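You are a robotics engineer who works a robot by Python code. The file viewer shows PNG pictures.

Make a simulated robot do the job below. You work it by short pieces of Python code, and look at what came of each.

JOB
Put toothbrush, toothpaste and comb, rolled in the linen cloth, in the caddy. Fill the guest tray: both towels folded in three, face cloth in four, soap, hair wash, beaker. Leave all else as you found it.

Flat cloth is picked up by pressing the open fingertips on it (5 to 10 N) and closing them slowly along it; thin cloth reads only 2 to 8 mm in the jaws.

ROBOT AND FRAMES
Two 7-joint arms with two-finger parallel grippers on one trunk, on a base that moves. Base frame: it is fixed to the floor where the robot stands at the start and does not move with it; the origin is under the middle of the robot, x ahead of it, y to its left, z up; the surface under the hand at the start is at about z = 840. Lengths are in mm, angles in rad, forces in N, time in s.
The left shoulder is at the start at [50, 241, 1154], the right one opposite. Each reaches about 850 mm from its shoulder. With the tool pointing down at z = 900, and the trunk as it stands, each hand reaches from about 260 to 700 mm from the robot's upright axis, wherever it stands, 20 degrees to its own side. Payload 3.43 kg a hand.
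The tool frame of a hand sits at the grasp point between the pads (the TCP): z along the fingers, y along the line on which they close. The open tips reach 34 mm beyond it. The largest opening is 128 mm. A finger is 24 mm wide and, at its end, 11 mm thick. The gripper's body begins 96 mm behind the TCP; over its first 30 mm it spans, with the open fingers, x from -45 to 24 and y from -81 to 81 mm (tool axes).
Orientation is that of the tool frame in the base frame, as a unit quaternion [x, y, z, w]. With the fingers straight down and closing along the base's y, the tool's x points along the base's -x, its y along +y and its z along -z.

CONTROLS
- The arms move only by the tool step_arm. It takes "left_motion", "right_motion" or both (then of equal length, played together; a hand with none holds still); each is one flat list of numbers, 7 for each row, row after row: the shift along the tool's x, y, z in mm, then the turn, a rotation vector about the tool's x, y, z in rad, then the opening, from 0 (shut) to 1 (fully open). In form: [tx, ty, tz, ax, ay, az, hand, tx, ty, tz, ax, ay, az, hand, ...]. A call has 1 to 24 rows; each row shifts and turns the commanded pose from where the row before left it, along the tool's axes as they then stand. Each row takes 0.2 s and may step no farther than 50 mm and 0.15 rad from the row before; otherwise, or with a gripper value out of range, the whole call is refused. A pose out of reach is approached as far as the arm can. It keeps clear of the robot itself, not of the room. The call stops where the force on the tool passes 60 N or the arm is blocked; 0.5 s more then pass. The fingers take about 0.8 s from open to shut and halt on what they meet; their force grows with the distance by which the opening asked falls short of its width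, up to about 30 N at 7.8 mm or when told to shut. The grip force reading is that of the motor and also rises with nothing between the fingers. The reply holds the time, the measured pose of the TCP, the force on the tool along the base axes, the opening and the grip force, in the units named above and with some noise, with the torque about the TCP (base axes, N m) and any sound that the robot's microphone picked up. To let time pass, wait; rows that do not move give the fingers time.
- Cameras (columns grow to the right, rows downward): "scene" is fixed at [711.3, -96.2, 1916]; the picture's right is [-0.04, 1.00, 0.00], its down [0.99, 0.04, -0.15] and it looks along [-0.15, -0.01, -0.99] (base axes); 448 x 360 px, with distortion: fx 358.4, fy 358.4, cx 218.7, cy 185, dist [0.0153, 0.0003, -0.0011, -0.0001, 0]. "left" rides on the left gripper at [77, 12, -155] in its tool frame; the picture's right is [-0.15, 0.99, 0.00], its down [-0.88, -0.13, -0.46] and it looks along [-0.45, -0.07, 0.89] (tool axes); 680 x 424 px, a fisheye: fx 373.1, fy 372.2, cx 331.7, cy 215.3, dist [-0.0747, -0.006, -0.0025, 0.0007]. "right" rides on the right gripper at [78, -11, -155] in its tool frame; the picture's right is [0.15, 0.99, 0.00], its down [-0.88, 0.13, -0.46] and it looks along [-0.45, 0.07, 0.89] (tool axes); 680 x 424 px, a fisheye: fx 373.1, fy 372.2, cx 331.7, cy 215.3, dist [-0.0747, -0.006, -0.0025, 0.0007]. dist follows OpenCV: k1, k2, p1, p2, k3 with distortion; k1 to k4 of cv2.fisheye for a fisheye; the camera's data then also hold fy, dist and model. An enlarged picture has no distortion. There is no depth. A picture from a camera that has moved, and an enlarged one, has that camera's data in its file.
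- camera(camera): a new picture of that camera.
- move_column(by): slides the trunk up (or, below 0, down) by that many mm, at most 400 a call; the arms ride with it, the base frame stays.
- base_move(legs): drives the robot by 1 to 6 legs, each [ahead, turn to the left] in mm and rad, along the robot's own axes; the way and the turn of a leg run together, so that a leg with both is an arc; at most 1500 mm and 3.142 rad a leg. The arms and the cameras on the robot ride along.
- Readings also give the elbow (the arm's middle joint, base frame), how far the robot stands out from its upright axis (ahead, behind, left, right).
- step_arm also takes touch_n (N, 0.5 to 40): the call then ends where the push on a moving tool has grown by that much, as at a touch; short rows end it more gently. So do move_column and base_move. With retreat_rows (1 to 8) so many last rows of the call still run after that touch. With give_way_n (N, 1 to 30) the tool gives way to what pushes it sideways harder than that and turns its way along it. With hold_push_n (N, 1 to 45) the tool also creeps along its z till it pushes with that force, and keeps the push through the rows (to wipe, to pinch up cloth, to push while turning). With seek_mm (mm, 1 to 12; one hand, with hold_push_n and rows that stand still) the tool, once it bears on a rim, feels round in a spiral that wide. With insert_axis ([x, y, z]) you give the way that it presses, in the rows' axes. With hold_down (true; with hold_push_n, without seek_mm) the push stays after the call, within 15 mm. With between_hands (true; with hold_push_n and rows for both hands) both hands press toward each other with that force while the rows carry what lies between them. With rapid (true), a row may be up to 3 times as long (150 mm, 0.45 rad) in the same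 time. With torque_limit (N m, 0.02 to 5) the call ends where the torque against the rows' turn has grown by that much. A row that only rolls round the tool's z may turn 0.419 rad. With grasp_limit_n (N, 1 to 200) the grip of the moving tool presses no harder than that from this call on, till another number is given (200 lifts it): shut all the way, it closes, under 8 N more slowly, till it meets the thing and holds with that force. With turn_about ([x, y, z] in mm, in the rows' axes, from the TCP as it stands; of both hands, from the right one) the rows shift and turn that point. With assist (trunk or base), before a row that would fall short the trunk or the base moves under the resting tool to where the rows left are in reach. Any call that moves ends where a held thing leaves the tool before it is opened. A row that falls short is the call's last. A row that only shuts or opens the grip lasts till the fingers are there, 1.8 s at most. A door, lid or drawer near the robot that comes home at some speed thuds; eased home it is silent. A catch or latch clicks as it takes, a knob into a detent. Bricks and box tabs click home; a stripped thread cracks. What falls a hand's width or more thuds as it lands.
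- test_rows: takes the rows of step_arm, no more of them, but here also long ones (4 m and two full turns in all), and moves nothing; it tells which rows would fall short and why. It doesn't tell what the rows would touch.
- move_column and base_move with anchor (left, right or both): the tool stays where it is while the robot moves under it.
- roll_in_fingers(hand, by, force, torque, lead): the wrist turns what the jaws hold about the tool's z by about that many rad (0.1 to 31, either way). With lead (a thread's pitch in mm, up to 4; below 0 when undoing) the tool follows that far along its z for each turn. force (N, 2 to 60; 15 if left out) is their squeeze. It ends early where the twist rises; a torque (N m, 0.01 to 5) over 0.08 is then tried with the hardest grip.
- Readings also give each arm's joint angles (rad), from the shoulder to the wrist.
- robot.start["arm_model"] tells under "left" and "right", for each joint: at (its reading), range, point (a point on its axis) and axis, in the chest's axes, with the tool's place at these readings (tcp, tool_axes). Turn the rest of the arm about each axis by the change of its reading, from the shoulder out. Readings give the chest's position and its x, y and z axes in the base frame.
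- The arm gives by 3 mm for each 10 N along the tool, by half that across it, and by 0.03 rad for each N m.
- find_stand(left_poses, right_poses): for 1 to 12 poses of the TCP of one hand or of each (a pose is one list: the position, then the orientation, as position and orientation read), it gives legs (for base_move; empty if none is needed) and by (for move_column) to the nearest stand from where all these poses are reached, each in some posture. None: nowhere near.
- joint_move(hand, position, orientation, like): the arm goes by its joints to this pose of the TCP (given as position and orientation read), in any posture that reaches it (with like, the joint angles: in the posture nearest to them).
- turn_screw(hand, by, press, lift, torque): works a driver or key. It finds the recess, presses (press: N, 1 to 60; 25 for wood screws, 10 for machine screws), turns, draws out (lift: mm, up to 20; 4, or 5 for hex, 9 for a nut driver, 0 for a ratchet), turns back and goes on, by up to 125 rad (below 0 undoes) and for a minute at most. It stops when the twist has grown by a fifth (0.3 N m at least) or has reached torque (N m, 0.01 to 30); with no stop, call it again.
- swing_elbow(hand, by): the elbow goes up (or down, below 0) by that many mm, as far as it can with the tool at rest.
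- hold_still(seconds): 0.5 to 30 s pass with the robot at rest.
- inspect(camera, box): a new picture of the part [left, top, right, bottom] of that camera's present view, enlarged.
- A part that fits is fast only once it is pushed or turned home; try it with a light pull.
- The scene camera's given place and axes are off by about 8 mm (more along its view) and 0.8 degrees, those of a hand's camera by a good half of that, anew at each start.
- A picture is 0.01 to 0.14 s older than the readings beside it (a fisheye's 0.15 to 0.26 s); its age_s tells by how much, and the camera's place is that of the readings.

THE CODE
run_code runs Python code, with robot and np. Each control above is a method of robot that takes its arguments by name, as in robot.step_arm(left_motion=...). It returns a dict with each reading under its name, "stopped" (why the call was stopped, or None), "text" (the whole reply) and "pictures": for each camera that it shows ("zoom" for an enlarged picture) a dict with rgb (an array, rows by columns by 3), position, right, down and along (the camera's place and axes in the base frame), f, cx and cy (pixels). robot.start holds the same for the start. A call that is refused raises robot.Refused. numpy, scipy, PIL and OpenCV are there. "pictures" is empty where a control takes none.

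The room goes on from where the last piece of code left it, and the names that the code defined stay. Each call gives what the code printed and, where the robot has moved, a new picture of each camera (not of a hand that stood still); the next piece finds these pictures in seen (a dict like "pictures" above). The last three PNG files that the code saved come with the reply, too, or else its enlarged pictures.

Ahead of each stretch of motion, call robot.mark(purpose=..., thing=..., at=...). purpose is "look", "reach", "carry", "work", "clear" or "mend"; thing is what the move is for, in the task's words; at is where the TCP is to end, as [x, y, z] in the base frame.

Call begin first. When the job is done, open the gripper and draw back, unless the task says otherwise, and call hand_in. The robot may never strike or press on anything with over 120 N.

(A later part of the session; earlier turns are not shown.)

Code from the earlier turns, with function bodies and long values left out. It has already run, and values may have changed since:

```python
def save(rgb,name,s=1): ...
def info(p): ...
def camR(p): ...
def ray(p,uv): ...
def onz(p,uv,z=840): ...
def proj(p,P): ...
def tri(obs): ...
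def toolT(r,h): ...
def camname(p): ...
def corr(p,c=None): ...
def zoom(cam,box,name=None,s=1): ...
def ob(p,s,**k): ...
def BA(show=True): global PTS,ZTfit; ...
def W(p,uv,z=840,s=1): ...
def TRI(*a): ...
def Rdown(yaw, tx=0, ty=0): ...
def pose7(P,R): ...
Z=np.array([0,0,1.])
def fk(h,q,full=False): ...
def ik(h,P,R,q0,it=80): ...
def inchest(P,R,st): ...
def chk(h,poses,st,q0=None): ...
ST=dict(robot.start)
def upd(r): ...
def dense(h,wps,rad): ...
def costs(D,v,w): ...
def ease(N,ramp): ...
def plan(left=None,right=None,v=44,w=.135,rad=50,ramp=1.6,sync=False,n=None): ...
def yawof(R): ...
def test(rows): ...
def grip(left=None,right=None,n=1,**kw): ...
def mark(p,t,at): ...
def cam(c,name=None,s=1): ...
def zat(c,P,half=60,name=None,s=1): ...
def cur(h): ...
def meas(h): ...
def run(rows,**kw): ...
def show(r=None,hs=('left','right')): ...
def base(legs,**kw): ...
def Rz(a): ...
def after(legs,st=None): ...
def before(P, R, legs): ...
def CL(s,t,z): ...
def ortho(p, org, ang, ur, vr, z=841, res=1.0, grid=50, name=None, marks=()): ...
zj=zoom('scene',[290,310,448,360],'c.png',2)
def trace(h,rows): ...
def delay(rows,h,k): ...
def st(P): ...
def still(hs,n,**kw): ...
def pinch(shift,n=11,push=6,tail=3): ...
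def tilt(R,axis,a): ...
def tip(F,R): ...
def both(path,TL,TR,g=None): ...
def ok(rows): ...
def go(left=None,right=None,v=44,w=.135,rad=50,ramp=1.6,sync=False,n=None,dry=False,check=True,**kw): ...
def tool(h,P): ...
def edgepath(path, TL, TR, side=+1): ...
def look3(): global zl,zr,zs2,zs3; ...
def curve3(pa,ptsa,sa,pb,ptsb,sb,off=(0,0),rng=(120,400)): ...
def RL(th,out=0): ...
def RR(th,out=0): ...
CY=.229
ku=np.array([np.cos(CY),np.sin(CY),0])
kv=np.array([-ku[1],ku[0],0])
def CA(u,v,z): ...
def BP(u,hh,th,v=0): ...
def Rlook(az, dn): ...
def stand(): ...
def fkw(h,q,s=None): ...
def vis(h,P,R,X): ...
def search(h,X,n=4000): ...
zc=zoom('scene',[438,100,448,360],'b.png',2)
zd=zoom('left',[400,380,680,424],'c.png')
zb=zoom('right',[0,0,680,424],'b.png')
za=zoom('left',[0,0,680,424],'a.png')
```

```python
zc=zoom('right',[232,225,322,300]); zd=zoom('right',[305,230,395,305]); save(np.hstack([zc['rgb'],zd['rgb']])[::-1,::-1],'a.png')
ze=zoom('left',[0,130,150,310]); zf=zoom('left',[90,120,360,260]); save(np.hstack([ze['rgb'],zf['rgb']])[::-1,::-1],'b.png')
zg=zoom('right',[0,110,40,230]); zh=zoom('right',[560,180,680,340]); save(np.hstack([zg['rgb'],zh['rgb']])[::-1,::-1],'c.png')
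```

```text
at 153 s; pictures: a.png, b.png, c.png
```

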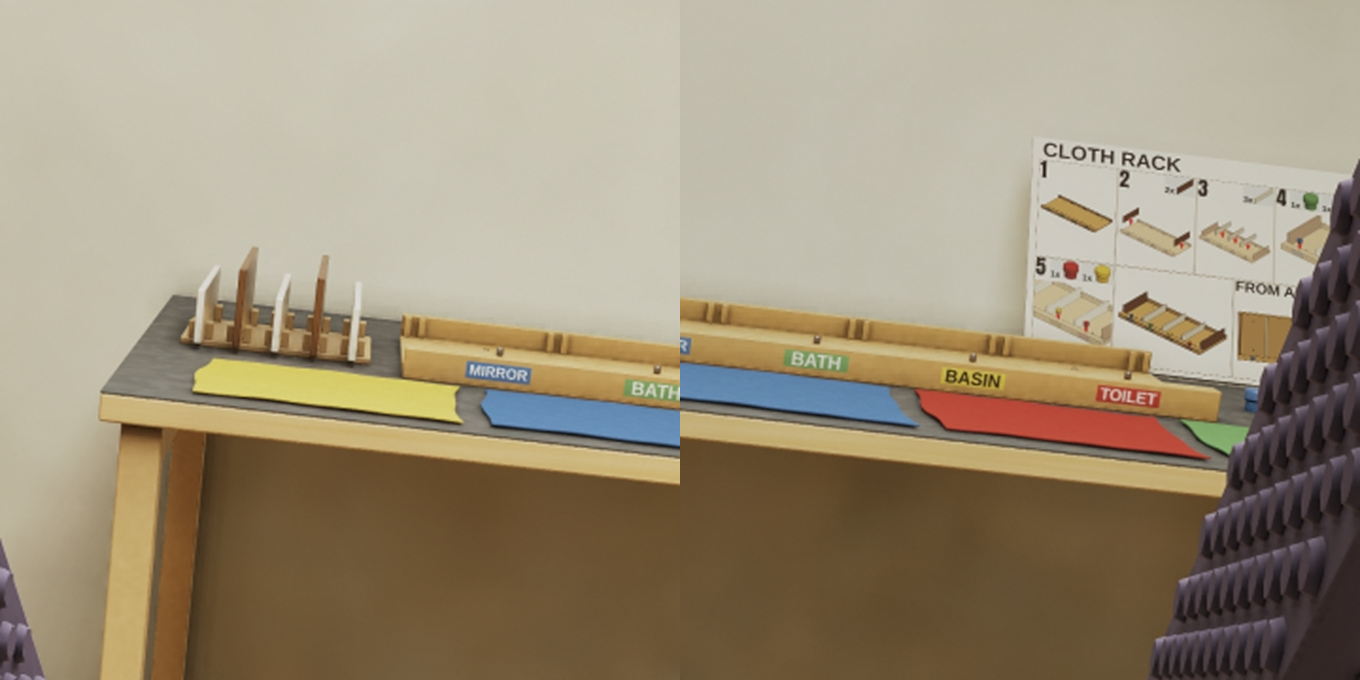

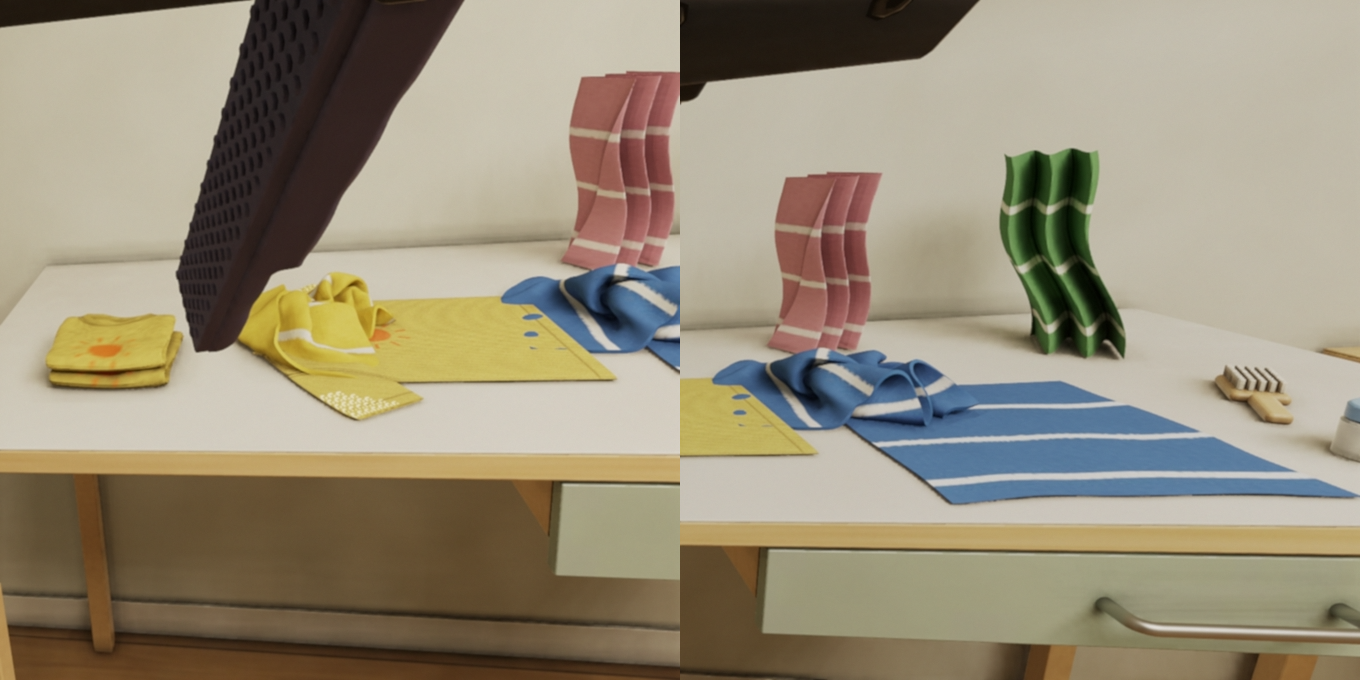

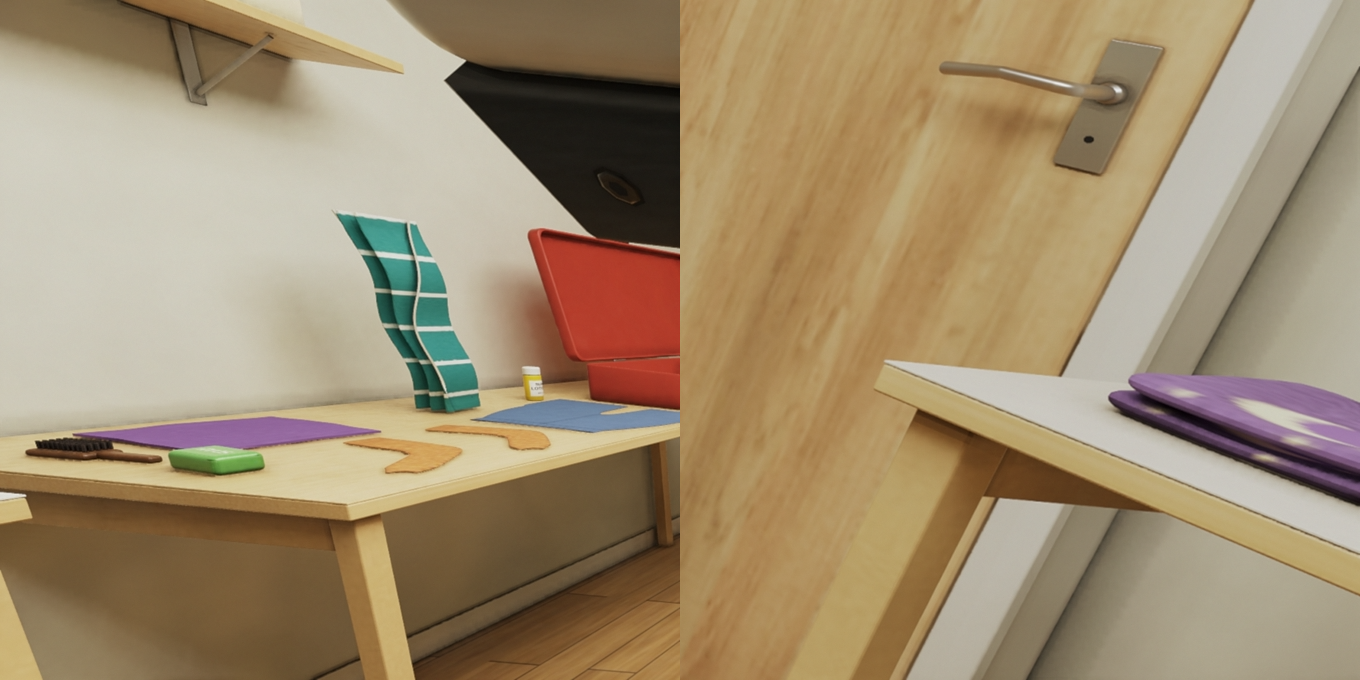

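```python
def uv(P):
    d=np.array(P,float).reshape(-1,3); return np.c_[d@ku,d@kv,d[:,2]]
def TP(u,v,z): return ku*u+kv*v+Z*z
pL=cam('left')
zi=zoom('left',[330,90,420,150],'a.png'); zj2=zoom('left',[160,135,260,225],'b.png'); zk=zoom('left',[45,160,145,240],'c.png')
print('feet',uv(W(za,[[343,191],[70,145],[331,262]],0)),uv(W(zb,[[600,186],[524,240],[180,208]],0)))
for z in (760,800,840,880,920):
    print(z,uv(W(pL,[[403,128],[130,132],[0,157],[338,218]],z)).round().tolist())
```

```text
feet [[  177.6 -1214.4     0. ]
 [-1142.  -1207.1     0. ]
 [  187.3 -1830.7     0. ]] [[-1130.7 -1227.1     0. ]
 [-1463.7 -1186.5     0. ]
 [-1355.1  1440.5     0. ]]
760 [[280.0, -1306.0, 760.0], [-413.0, -1284.0, 760.0], [-916.0, -1297.0, 760.0], [283.0, -2124.0, 760.0]]
800 [[245.0, -1238.0, 800.0], [-387.0, -1218.0, 800.0], [-846.0, -1230.0, 800.0], [248.0, -1985.0, 800.0]]
840 [[210.0, -1170.0, 840.0], [-361.0, -1152.0, 840.0], [-776.0, -1163.0, 840.0], [213.0, -1845.0, 840.0]]
880 [[175.0, -1102.0, 880.0], [-335.0, -1086.0, 880.0], [-706.0, -1096.0, 880.0], [178.0, -1706.0, 880.0]]
920 [[141.0, -1035.0, 920.0], [-309.0, -1021.0, 920.0], [-636.0, -1029.0, 920.0], [143.0, -1566.0, 920.0]]
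at 153 s; pictures: a.png, b.png, c.png
```

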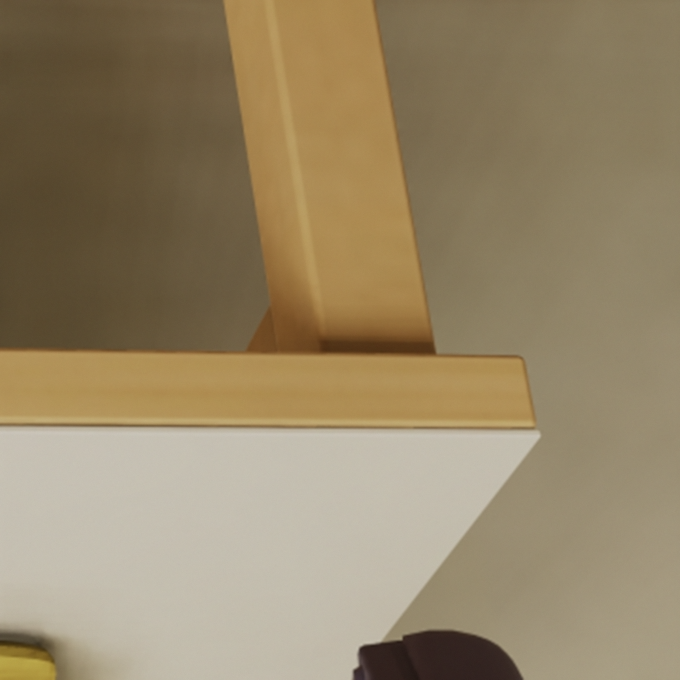

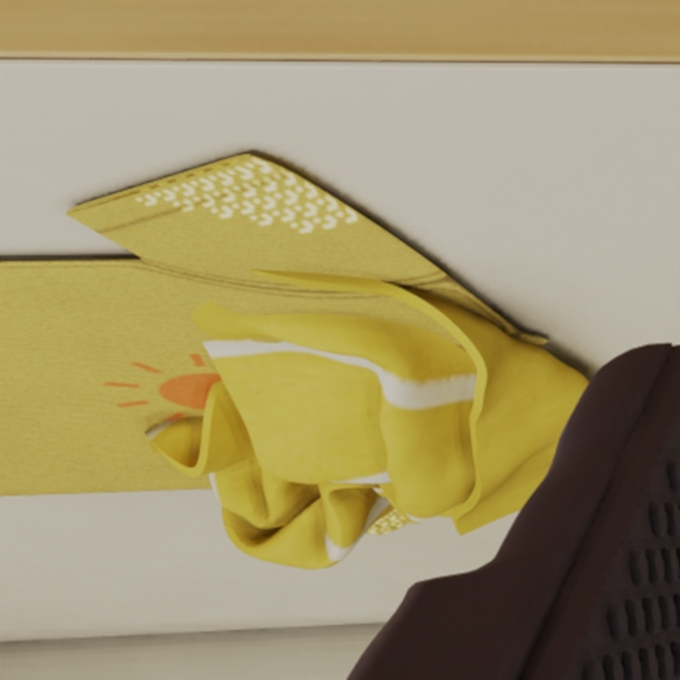

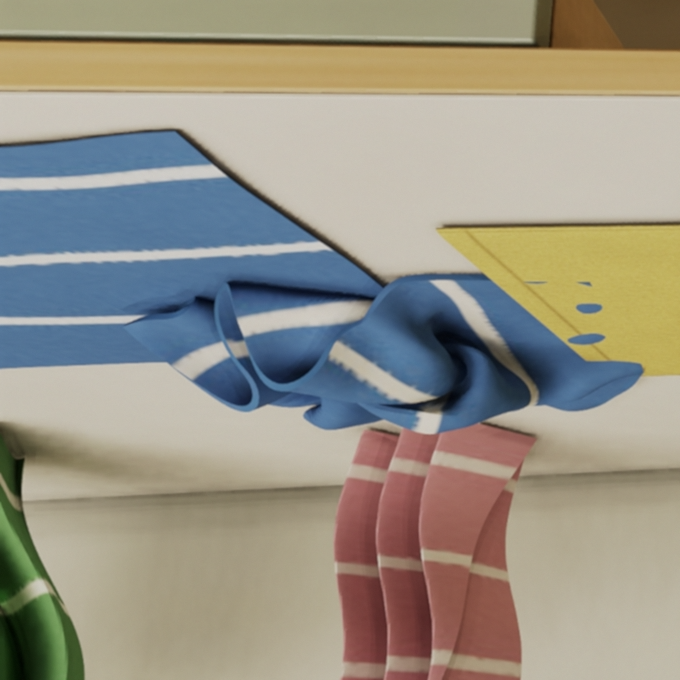

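```python
ortho(pL,(0,0),CY-np.pi/2,(1100,1900),(-1000,300),838,1.3,grid=100,name='a.png')
print('yellow',uv(W(zj2,[[255,272],[545,340],[585,378],[145,432],[200,310]],842)))
print('blue',uv(W(zk,[[125,325],[230,285],[440,275],[642,368]],842)))
```

```text
yellow [[ -249.7 -1336.4   842. ]
 [ -143.2 -1410.7   842. ]
 [ -127.6 -1455.7   842. ]
 [ -325.1 -1505.8   842. ]
 [ -276.4 -1371.4   842. ]]
blue [[ -722.9 -1453.3   842. ]
 [ -635.2 -1395.1   842. ]
 [ -521.8 -1387.4   842. ]
 [ -468.1 -1566.5   842. ]]
at 153 s; pictures: a.png
```

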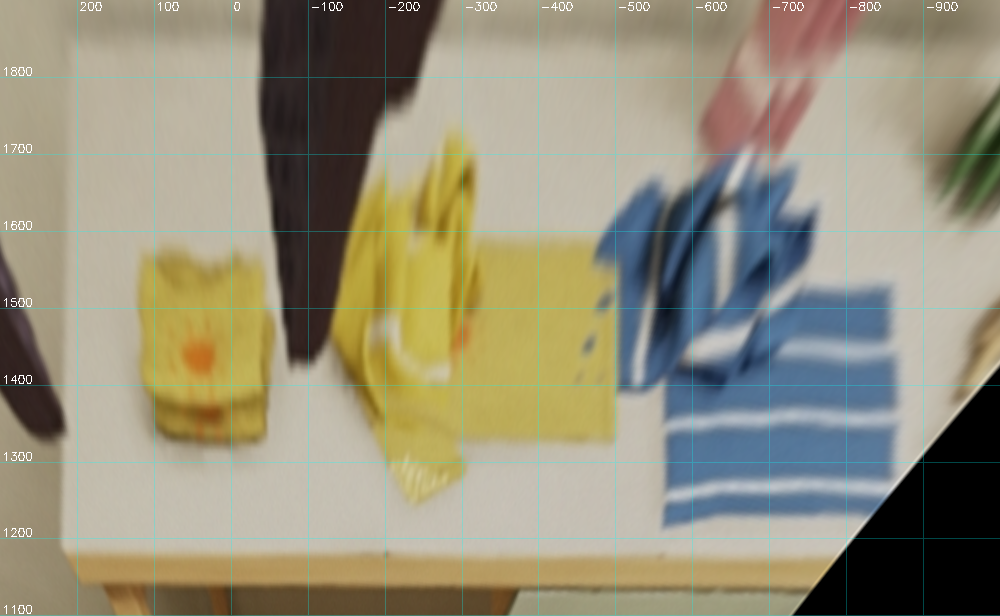

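```python
def body(P,yaw=0,R=None):
    x,y,t=ST['robot x, y, heading']; return (Rz(t)@np.array(P,float)+[x,y,0], Rz(t)@(Rdown(yaw) if R is None else R))
LEG=[[975,.833]]; e=after(LEG); print(e,uv([e[0],e[1],0]),e[2]-CY)
mark('reach','towels',TP(-220,-1400,1080))
go([body([440,200,1085])+(60,)],[body([450,-170,1085])+(60,)])
base(LEG)
print(uv(np.r_[ST['robot x, y, heading'][:2],0]),ST['robot x, y, heading'][2]-CY)
```

```text
[-210.1 -951.5   -1.3] [[-420.6 -879.     0. ]] -1.571
t 156.4 stopped: None
  left [-119.8 -496.6 1085.3] yaw -2.168 zax [0.002, 0.001, -1.0] F [-0.2, 1.2, 0.2] w 60.3 grip 0.1 q [2.17, 0.72, -1.82, 1.71, -1.11, 1.67, -2.18]
  right [-427.3 -294.  1084.3] yaw -2.170 zax [0.001, 0.003, -1.0] F [-0.4, 0.4, -0.1] w 61.2 grip 0.0 q [1.98, 0.66, -1.58, 1.66, -1.22, 1.78, -2.1]
t 161.4 stopped: None
  left [   91.9 -1317.8  1086.2] yaw -1.337 zax [0.002, -0.001, -1.0] F [-0.2, 0.2, 0.6] w 60.3 grip 0.2 q [2.17, 0.72, -1.82, 1.71, -1.11, 1.67, -2.18]
  right [ -266.3 -1410.3  1085.4] yaw -1.337 zax [-0.002, 0.001, -1.0] F [0.3, 0.5, 0.3] w 61.2 grip 0.2 q [1.98, 0.66, -1.58, 1.66, -1.22, 1.78, -2.1]
  | cut short: leg 1
  base [-203.4, -930.8, -1.335] chest [-203.0, -933.6, 1150.8] out [496.0, 280.0, 499.0, 476.0]
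[[-409.4 -860.3    0. ]] -1.564
at 161 s; pictures: scene, right, left
```

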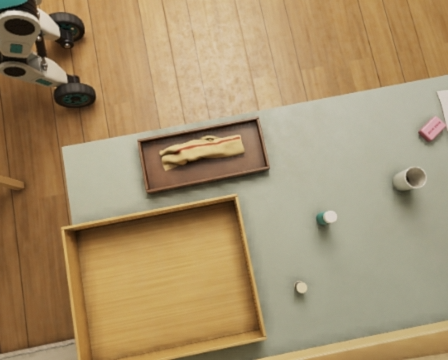

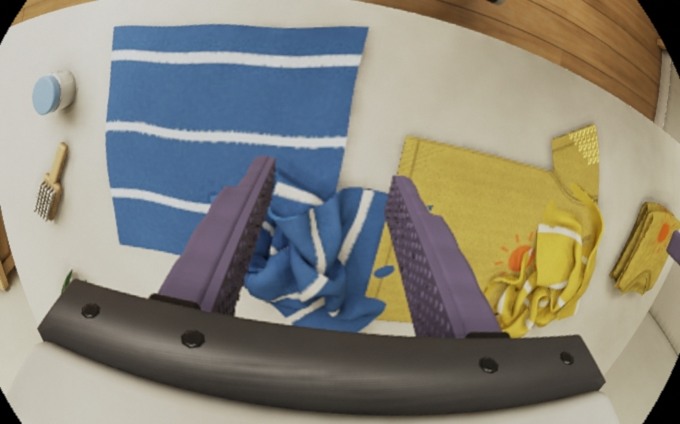

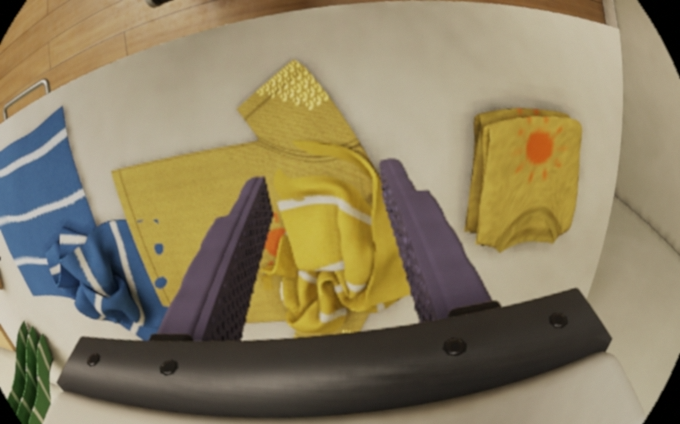

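```python
print(ST['text'][-600:])
yL=zoom('left',[245,125,425,345],'a.png'); bR=zoom('right',[215,150,405,340],'b.png')
yR=zoom('right',[470,165,625,345]); bL=zoom('left',[25,205,185,350]); save(np.hstack([yR['rgb'],bL['rgb']]),'c.png')
```

```text
.8]
right_position: [-266.3, -1410.3, 1085.4]
right_orientation: [0.62, 0.785, 0.0, -0.001]
right_wrist_force: [0.3, 0.5, 0.3]
right_ft_torque: [-0.02, 0.03, 0.03]
right_gripper_width: 61.2
right_finger_force: 0.2
right_joint angles: [1.983, 0.656, -1.581, 1.663, -1.216, 1.778, -2.1]
right_elbow: [-539.9, -1305.7, 1251.1]
trunk travel left (down, up): [-321.0, 80.0]
robot x, y, heading: [-203.4, -930.8, -1.335]
stands out: [496.0, 280.0, 499.0, 476.0]
chest position: [-203.0, -933.6, 1150.8]
chest axes: [[0.2294, -0.9733, 0.0004], [0.9733, 0.2294, 0.0], [-0.0001, 0.0003, 1.0]]
cut short: leg 1
at 161 s; pictures: a.png, b.png, c.png
```

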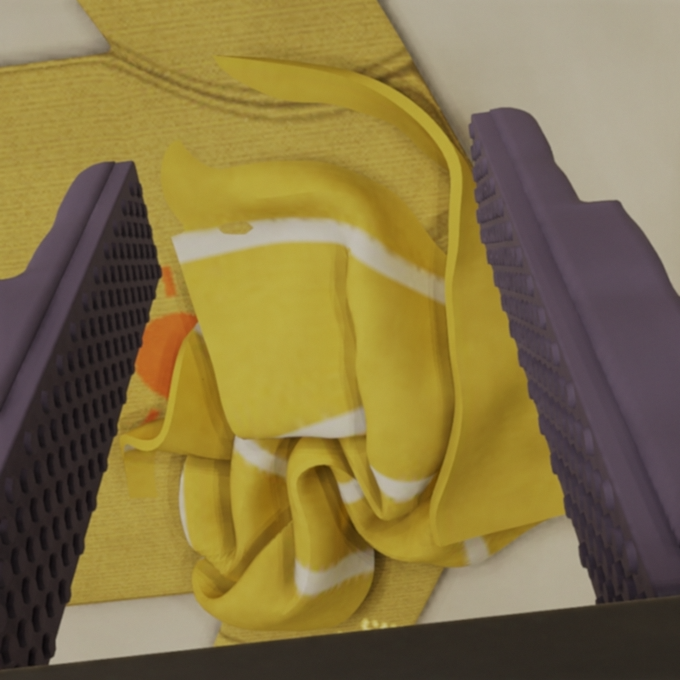

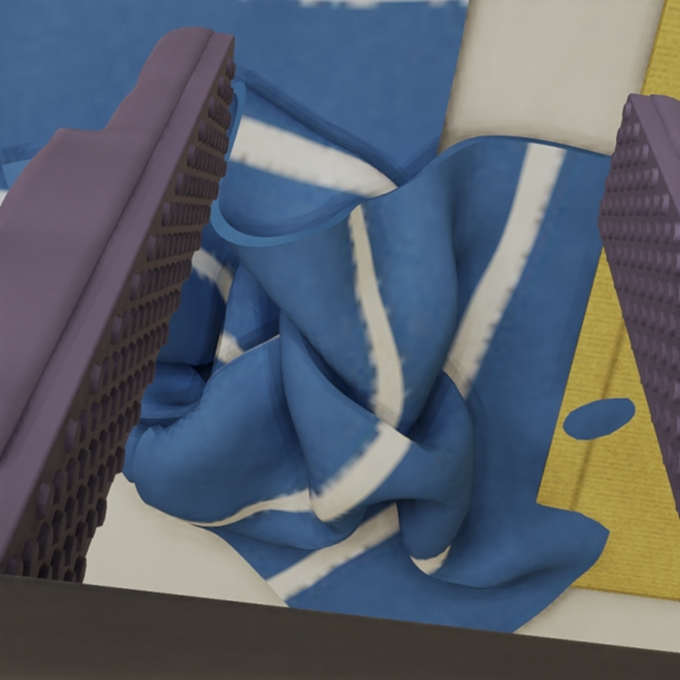

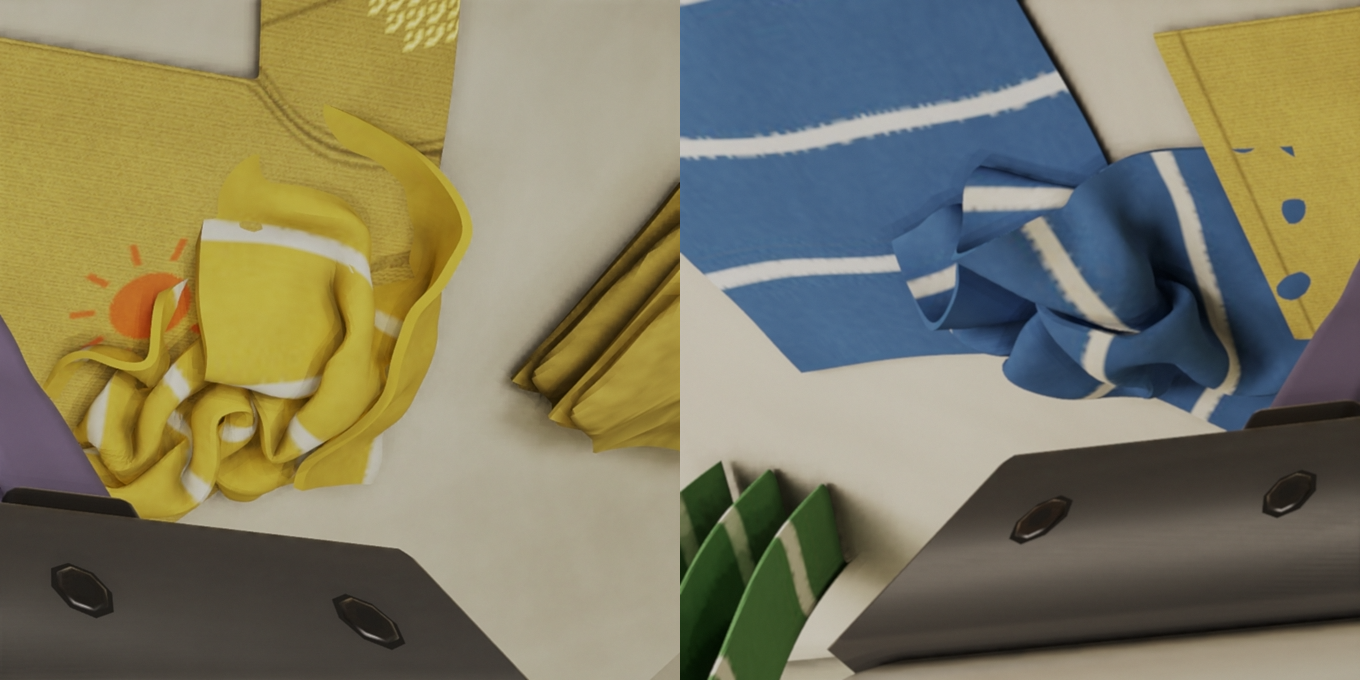

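```python
def T2(a,b,n=''):
    X,e=TRI(a,b); print(n,uv(X)[0],e); return X
pL=cam('left'); pR=cam('right')
T2((yL,(108,55),1),(yR,(258,77),1),'armpit')
T2((bL,(1155-680,34),1),(pR,(406,136),1),'shirt corner')
T2((yL,(217,60),1),(yR,(326,106),1),'hem enters')
T2((yL,(433,543),1),(yR,(297,487),1),'corner A')
T2((yL,(172,238),1),(yR,(204,220),1),'stripe end')
T2((yL,(178,143),1),(yR,(250,156),1),'bump')
C=curve3(yL,[(280,66),(340,72),(390,90),(435,135),(456,180),(452,260),(452,340),(457,420),(445,480),(434,520)],1,yR,[(326,108),(370,125),(410,147),(445,180),(463,215),(462,245),(440,280),(412,310),(398,360),(385,400),(350,432),(310,460),(297,485)],1,rng=(250,600))
print(np.c_[uv(C[:,:3]),C[:,3]])
print('table edge',uv(W(pL,[[620,27],[400,0],[100,72]],840)))
```

```text
armpit [ -290.1 -1322.7   847.7] [0.4, 0.4]
shirt corner [ -495.7 -1323.    845. ] [1.2, 1.2]
hem enters [ -250.8 -1330.5   848.2] [0.2, 0.2]
corner A [ -193.9 -1529.3   894.6] [0.6, 0.6]
stripe end [ -281.7 -1399.4   848.4] [0.6, 0.6]
bump [ -272.1 -1362.1   844.6] [0.9, 0.9]
[[ -228.2 -1335.7   848.2     0.2]
 [ -206.6 -1341.8   845.8     0.2]
 [ -189.1 -1349.6   850.8     0.3]
 [ -175.1 -1364.3   864.9     0.4]
 [ -169.5 -1379.8   872.5     0.2]
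 [ -174.  -1409.7   877.      0.5]
 [ -177.5 -1439.3   885.2     0.5]
 [ -179.1 -1469.9   893.7     0.2]
 [ -186.1 -1499.8   891.3     0.1]
 [ -192.3 -1519.2   891.5     0.4]]
table edge [[  227.9 -1185.3   840. ]
 [ -116.7 -1185.4   840. ]
 [ -480.  -1189.5   840. ]]
at 161 s; pictures: none, as the robot has not moved
```

```python
mark('reach','yellow towel',TP(-190,-1510,900))
base([[110,0]])
print(uv(np.r_[ST['robot x, y, heading'][:2],0]),ST['robot x, y, heading'][2]-CY)
yL2=zoom('left',[245,30,445,260],'a.png'); bR2=zoom('right',[195,50,425,280],'b.png')
yR2=zoom('right',[490,80,660,280]); bL2=zoom('left',[10,110,190,300]); save(np.hstack([yR2['rgb'],bL2['rgb']]),'c.png')
```

```text
t 162.9 stopped: None
  left [  116.6 -1425.2  1086.4] yaw -1.337 zax [0.001, 0.002, -1.0] F [-0.2, -0.3, 0.4] w 60.3 grip 0.0 q [2.17, 0.72, -1.82, 1.71, -1.11, 1.67, -2.18]
  right [ -241.3 -1517.6  1084.7] yaw -1.337 zax [-0.003, 0.002, -1.0] F [-0.4, -0.8, 0.0] w 61.2 grip 0.0 q [1.98, 0.66, -1.58, 1.66, -1.22, 1.78, -2.1]
  base [-180.6, -1041.3, -1.341] chest [-177.8, -1040.1, 1149.4] out [497.0, 280.0, 499.0, 476.0]
[[-412.3 -973.1    0. ]] -1.57
at 163 s; pictures: scene, right, left, a.png, b.png, c.png
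```

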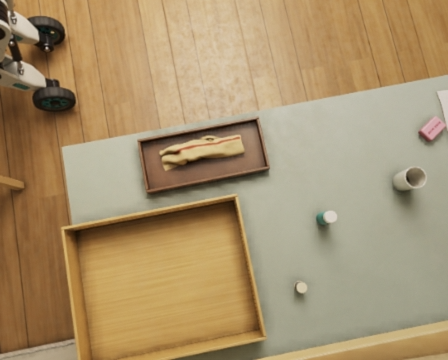

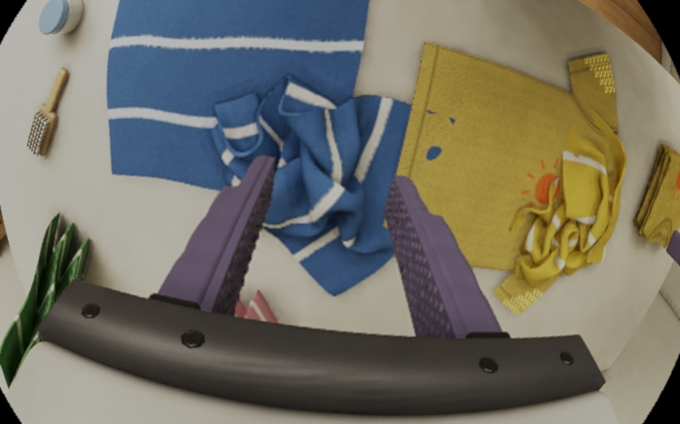

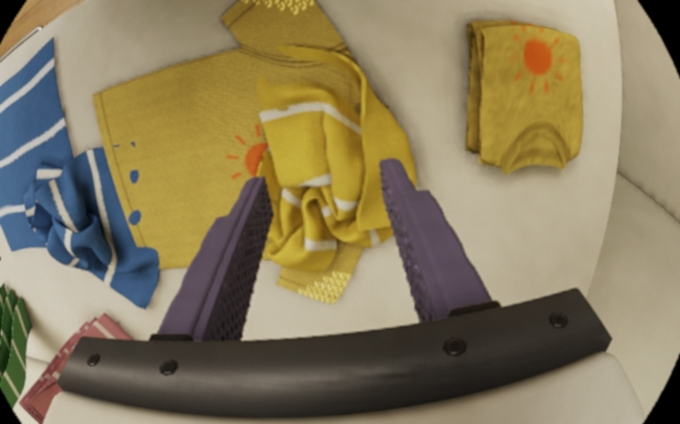

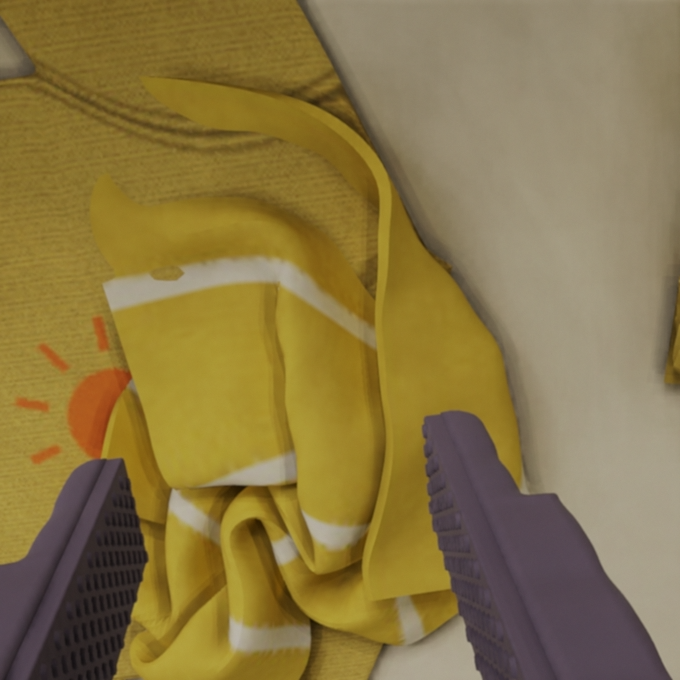

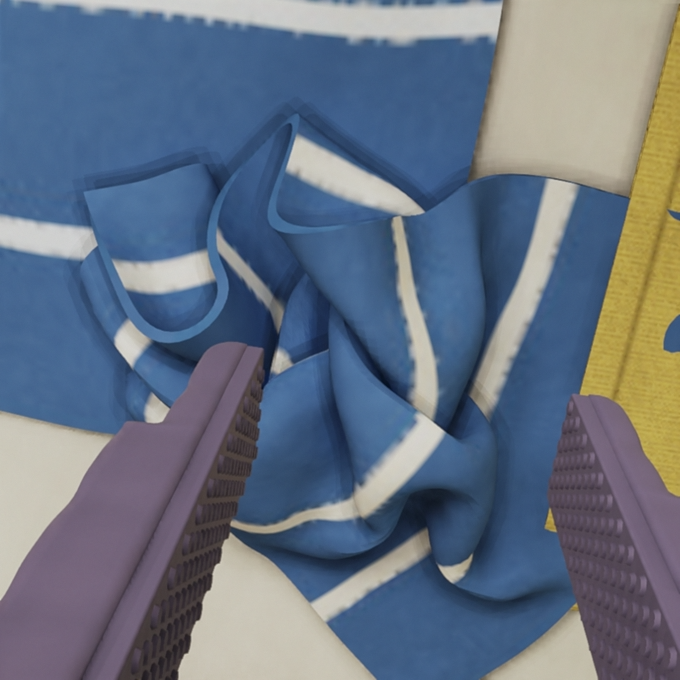

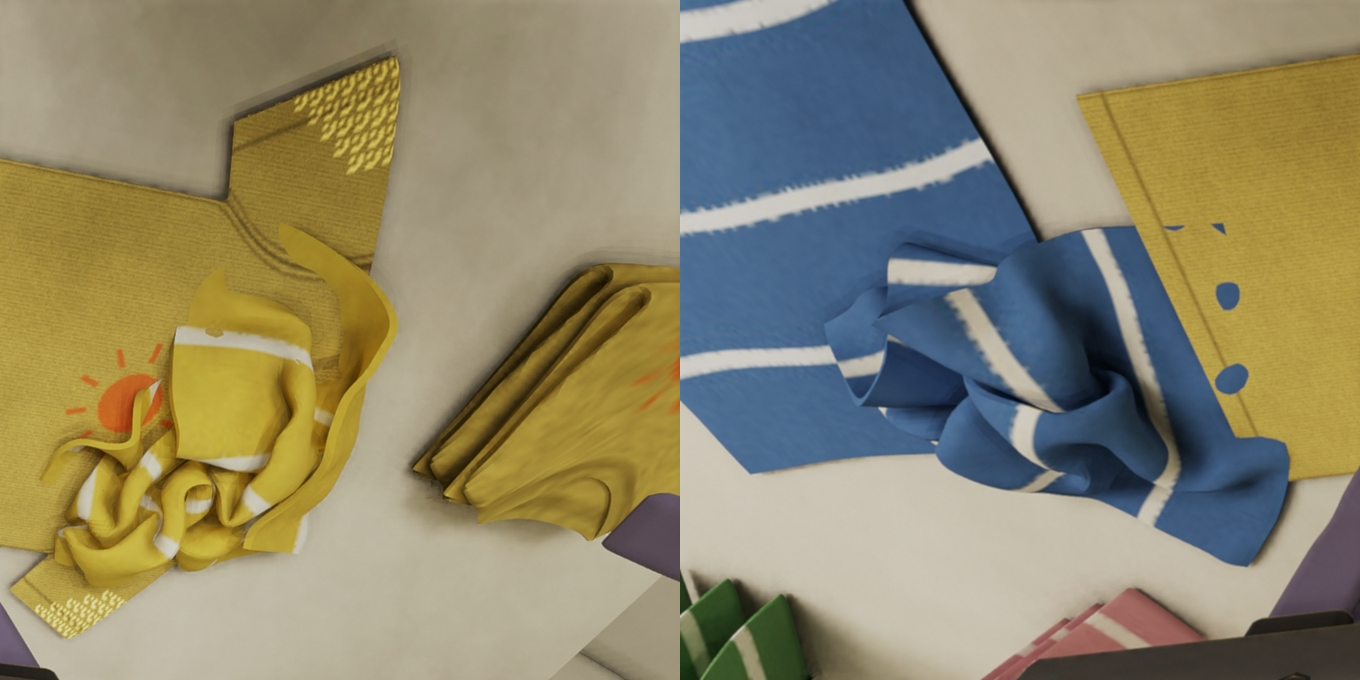

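```python
pR=cam('right'); pL=cam('left')
print('blue hem',uv(W(bL2,[[542,224],[548,296],[550,379],[604,443],[567,566],[468,522],[413,229]],845)))
T2((bL2,(567,566),1),(pR,(335,296),1),'blue far corner')
T2((bL2,(413,229),1),(bR2,(561,181),1),'blue stripe 1')
T2((bL2,(279,290),1),(bR2,(398,216),1),'blue stripe 2')
T2((bL2,(144,325),1),(bR2,(84,192),1),'blue other corner')
A=T2((yL2,(366,600),1),(yR2,(246,550),1),'A'); T2((yL2,(141,78),1),(yR2,(279,224),1),'hem enters'); T2((yL2,(104,283),1),(yR2,(175,327),1),'stripe end')
C=curve3(yL2,[(300,102),(350,135),(383,180),(384,260),(383,340),(387,420),(384,480),(372,550)],1,yR2,[(279,225),(320,243),(360,270),(388,300),(392,325),(378,355),(350,390),(333,430),(324,468),(295,495),(262,520),(246,548)],1,rng=(250,600))
print(np.c_[uv(C[:,:3]),C[:,3]])
print('long edge from A',uv(curve3(yL2,[(400,598),(440,590)],1,yR2,[(246,550),(298,554),(308,520)],1,rng=(250,600))[:,:3]))
T2((yL2,(335,540),1),(yR2,(256,503),1),'heap stripe by hem')
```

```text
blue hem [[ -445.3 -1401.7   845. ]
 [ -460.1 -1445.2   845. ]
 [ -482.5 -1500.9   845. ]
 [ -465.7 -1554.1   845. ]
 [ -535.5 -1658.1   845. ]
 [ -591.1 -1606.4   845. ]
 [ -522.1 -1393.9   845. ]]
blue far corner [ -535.1 -1658.1   845.9] [0.6, 0.6]
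blue stripe 1 [ -523.  -1394.6   843.9] [0.5, 0.5]
blue stripe 2 [ -584.1 -1411.3   880.5] [0.4, 0.4]
blue other corner [ -701.7 -1425.4   859.1] [0.6, 0.6]
A [ -193.1 -1532.8   893.4] [0.3, 0.3]
hem enters [ -250.6 -1331.7   845.7] [0.0, 0.0]
stripe end [ -280.7 -1401.3   844.6] [0.1, 0.1]
[[ -194.5 -1347.3   851.5     0.3]
 [ -178.4 -1360.    862.5     0.1]
 [ -168.7 -1375.9   869.      0.3]
 [ -171.3 -1402.8   873.5     0.4]
 [ -174.8 -1430.9   877.9     0.5]
 [ -177.  -1458.6   888.8     0.4]
 [ -180.6 -1481.8   891.      0.3]
 [ -188.2 -1513.2   887.      0.3]]
long edge from A [[ -178.6 -1540.3   881.4]
 [ -160.8 -1543.3   873.6]]
heap stripe by hem [ -202.6 -1501.4   890.6] [3.2, 3.2]
at 163 s; pictures: none, as the robot has not moved
```

```python
HB=CY-np.pi/2
RA=Rdown(HB-.23,tx=0); yA=RA[:,1]; xA=RA[:,0]
RA=tilt(RA,xA,-.55)
if RA[:,2]@ku<0: RA=tilt(Rdown(HB-.23),xA,.55)
print('z',uv(RA[:,2]).round(2).tolist(),'y',uv(RA[:,1]).round(2).tolist())
def padpose(E,R,g,side=-1): # TCP pose that puts the tip edge of the pad on the tool's side*y at E
    return (np.array(E,float)-34*R[:,2]-side*g/2*R[:,1],R,g)
Hm=TP(-188.5,-1514,890)
w1=padpose(Hm-yA*22+[0,0,30],RA,32)
go([(w1[0]-50*RA[:,2],RA,40),w1],v=30,grasp_limit_n=200)
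za=zoom('left',[230,100,450,320],'a.png'); zb=zat('right',Hm,70,'b.png')
```

```text
z [[0.51, -0.12, -0.85]] y [[0.83, -0.19, 0.52]]
t 165.3 stopped: None
  left [  134.6 -1516.5   956.5] yaw -1.572 zax [0.525, -0.0, -0.851] F [-0.2, 0.8, -0.3] w 35.9 grip 0.0 q [1.93, 0.26, -2.09, 1.44, -1.53, 1.63, -2.31]
at 165 s; pictures: scene, left, a.png, b.png
```

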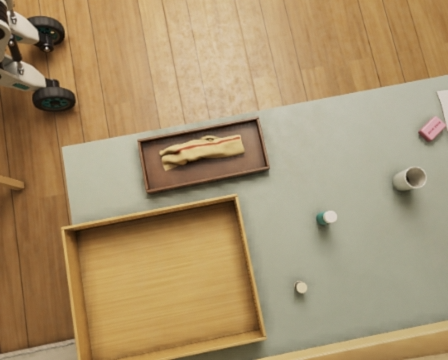

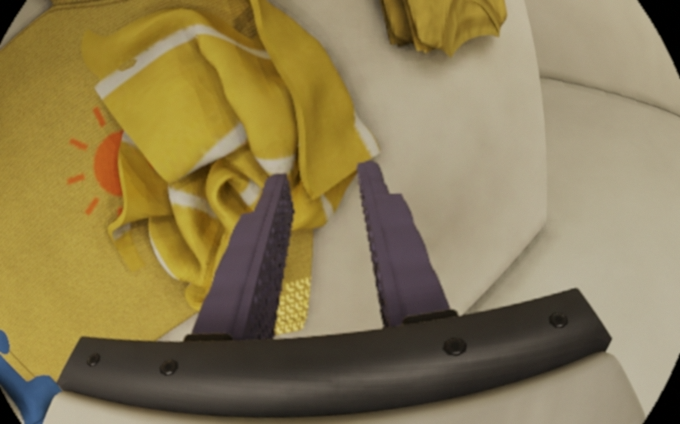

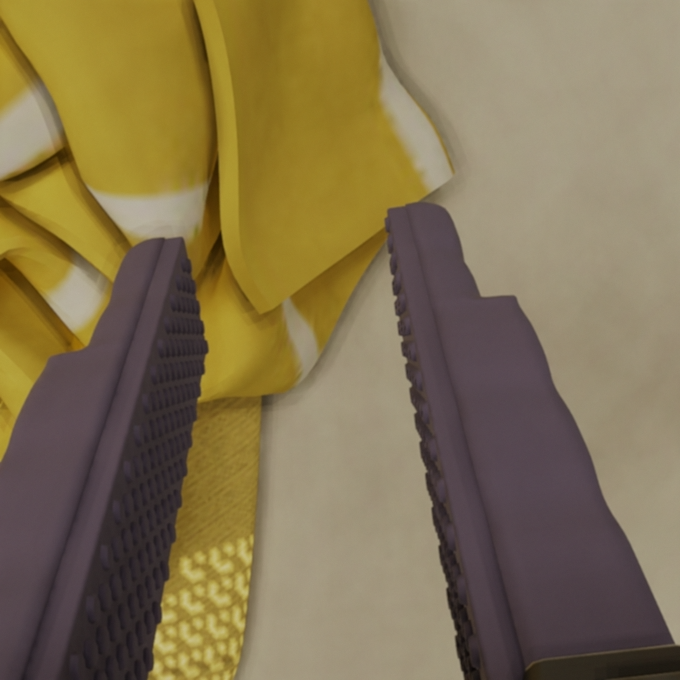

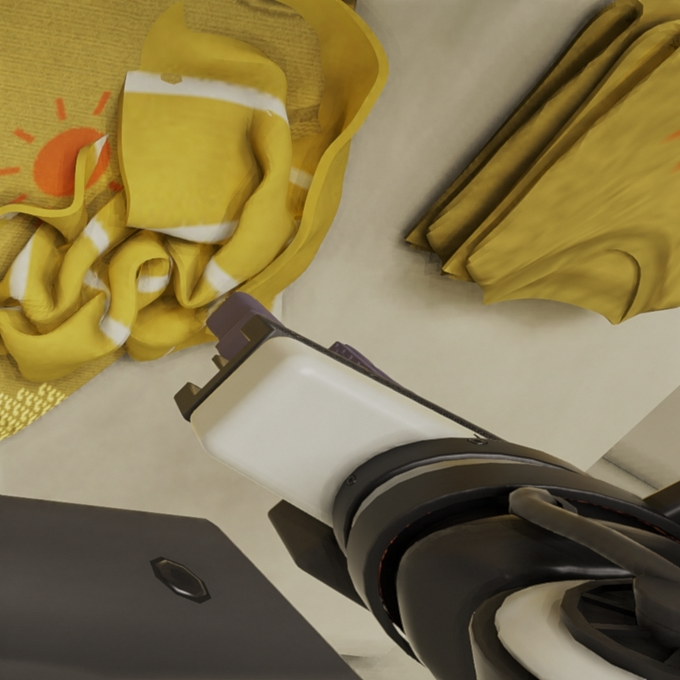

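```python
A,e=TRI((za,(262,312),1),(yL2,(368,601),1),(yR2,(246,550),1)); print(uv(A),e,tool('left',A))
C=curve3(za,[(240,275),(230,230),(228,170),(222,80)],1,yR2,[(333,430),(324,468),(295,495),(262,520),(246,548)],1,rng=(150,400)); print(np.c_[uv(C[:,:3]),C[:,3]])
C=curve3(za,[(200,200),(150,205),(100,195)],1,yL2,[(368,528),(335,530),(303,518)],1,rng=(150,400)); print(np.c_[uv(C[:,:3]),C[:,3]])
C=curve3(za,[(290,305),(310,360)],1,yL2,[(404,600),(414,638)],1,rng=(150,400)); print(np.c_[uv(C[:,:3]),C[:,3]])
```

```text
[[ -192.6 -1533.4   892.9]] [0.5, 0.3, 0.2] [-20.6 -11.3  67.7]
[[ -194.3 -1522.6   893.1     0.2]
 [ -190.9 -1513.8   889.3     0.1]
 [ -185.5 -1501.9   888.4     0.3]
 [ -179.2 -1483.8   889.2     0.3]]
[[ -188.3 -1512.    871.      2.7]
 [ -205.1 -1499.2   889.7     0.2]
 [ -214.2 -1491.1   891.9     4.5]]
[[ -175.9 -1552.    866.5     0.1]
 [ -172.7 -1576.9   856.1     0.2]]
at 165 s; pictures: none, as the robot has not moved
```

```python
mark('reach','yellow towel corner',TP(-190,-1519,905))
go([padpose(TP(-206,-1515,902),RA,32),padpose(TP(-203,-1516,882),RA,32),padpose(TP(-180,-1521,873),RA,32)],v=10,rad=6)
za=zoom('left',[230,100,450,320],'a.png')
```

```text
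t 167.2 stopped: None
  left [  165.8 -1522.6   910.6] yaw -1.572 zax [0.523, -0.0, -0.853] F [0.7, -0.3, 0.7] w 32.2 grip 0.0 q [1.85, 0.3, -2.14, 1.41, -1.61, 1.55, -2.34]
at 167 s; pictures: scene, left, a.png
```

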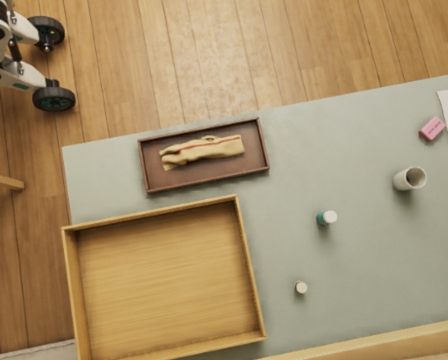

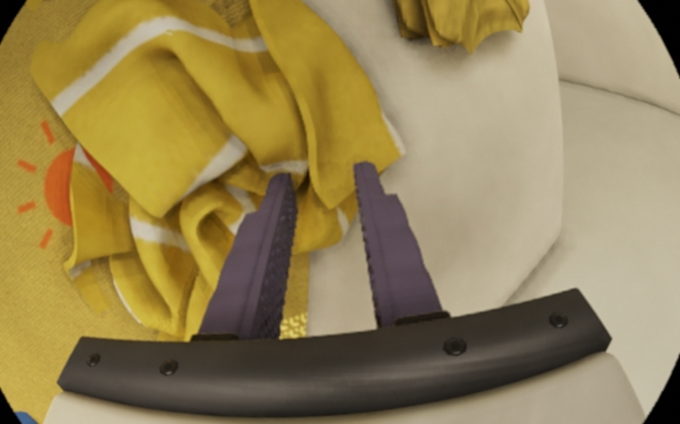

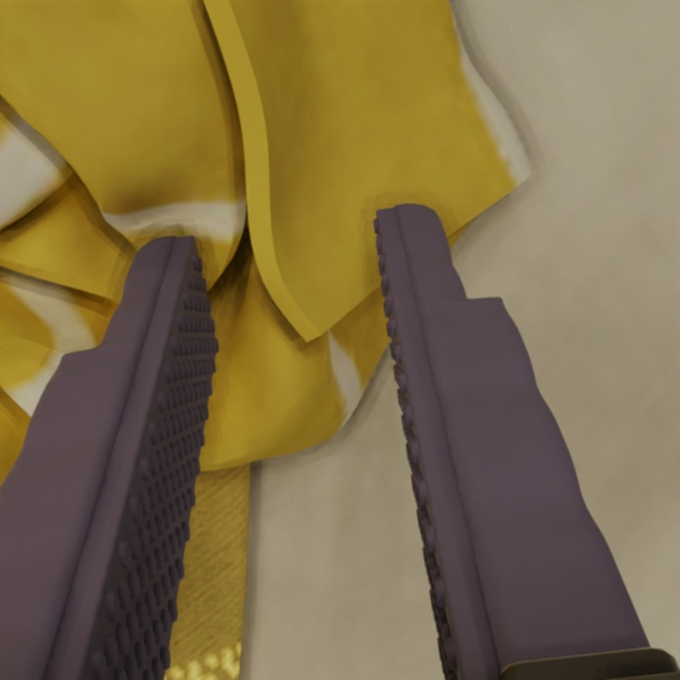

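```python
zb=zat('right',TP(-180,-1510,890),55,'b.png')
q=corr(za)
for p in [(312,340),(262,240),(258,130)]:
    d=ray(q,[p])[0]; print(p,[tool('left',q['position']+d*k).round().tolist() for k in (180,195,210,225)]); print('   ',[uv(q['position']+d*k)[0].round().tolist() for k in (180,195,210,225)]); print('   ',[proj(corr(zb),q['position']+d*k)[0].round().tolist() for k in (180,195,210,225)])
```

```text
(312, 340) [[-2.0, 3.0, 11.0], [-9.0, 2.0, 25.0], [-15.0, 1.0, 38.0], [-22.0, 0.0, 52.0]]
    [[-177.0, -1524.0, 902.0], [-172.0, -1532.0, 890.0], [-167.0, -1540.0, 879.0], [-163.0, -1548.0, 867.0]]
    [[266.0, 358.0], [243.0, 358.0], [222.0, 358.0], [202.0, 357.0]]
(262, 240) [[14.0, -4.0, 18.0], [9.0, -5.0, 32.0], [4.0, -6.0, 46.0], [-1.0, -8.0, 60.0]]
    [[-175.0, -1508.0, 894.0], [-170.0, -1514.0, 881.0], [-165.0, -1521.0, 868.0], [-160.0, -1527.0, 856.0]]
    [[275.0, 316.0], [253.0, 314.0], [232.0, 312.0], [213.0, 310.0]]
(258, 130) [[32.0, -2.0, 23.0], [28.0, -3.0, 38.0], [24.0, -4.0, 52.0], [20.0, -5.0, 67.0]]
    [[-166.0, -1492.0, 890.0], [-161.0, -1497.0, 877.0], [-155.0, -1502.0, 864.0], [-150.0, -1508.0, 851.0]]
    [[307.0, 284.0], [286.0, 280.0], [266.0, 277.0], [248.0, 273.0]]
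at 167 s; pictures: b.png
```

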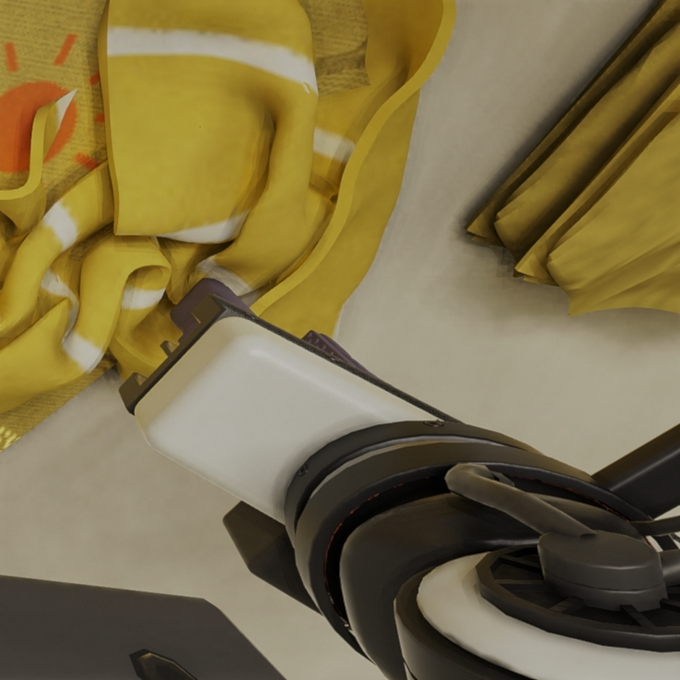

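```python
sg=1 if np.allclose(RA,tilt(Rdown(HB-.23),xA,.55)) else -1
RA2=tilt(Rdown(HB-.23),xA,sg*.8); print(uv(RA2[:,2]))
go([padpose(TP(-156,-1530,871),RA2,32)],v=8,w=.07)
za=zoom('left',[230,100,450,320],'a.png'); zb=zat('right',TP(-170,-1510,890),55,'b.png')
```

```text
[[ 0.7 -0.2 -0.7]]
t 168.6 stopped: None
  left [  181.1 -1525.7   905.1] yaw -1.573 zax [0.716, 0.001, -0.698] F [-0.7, -0.2, 0.2] w 32.2 grip 0.1 q [1.82, 0.18, -2.24, 1.35, -1.7, 1.64, -2.27]
at 169 s; pictures: scene, left, a.png, b.png
```

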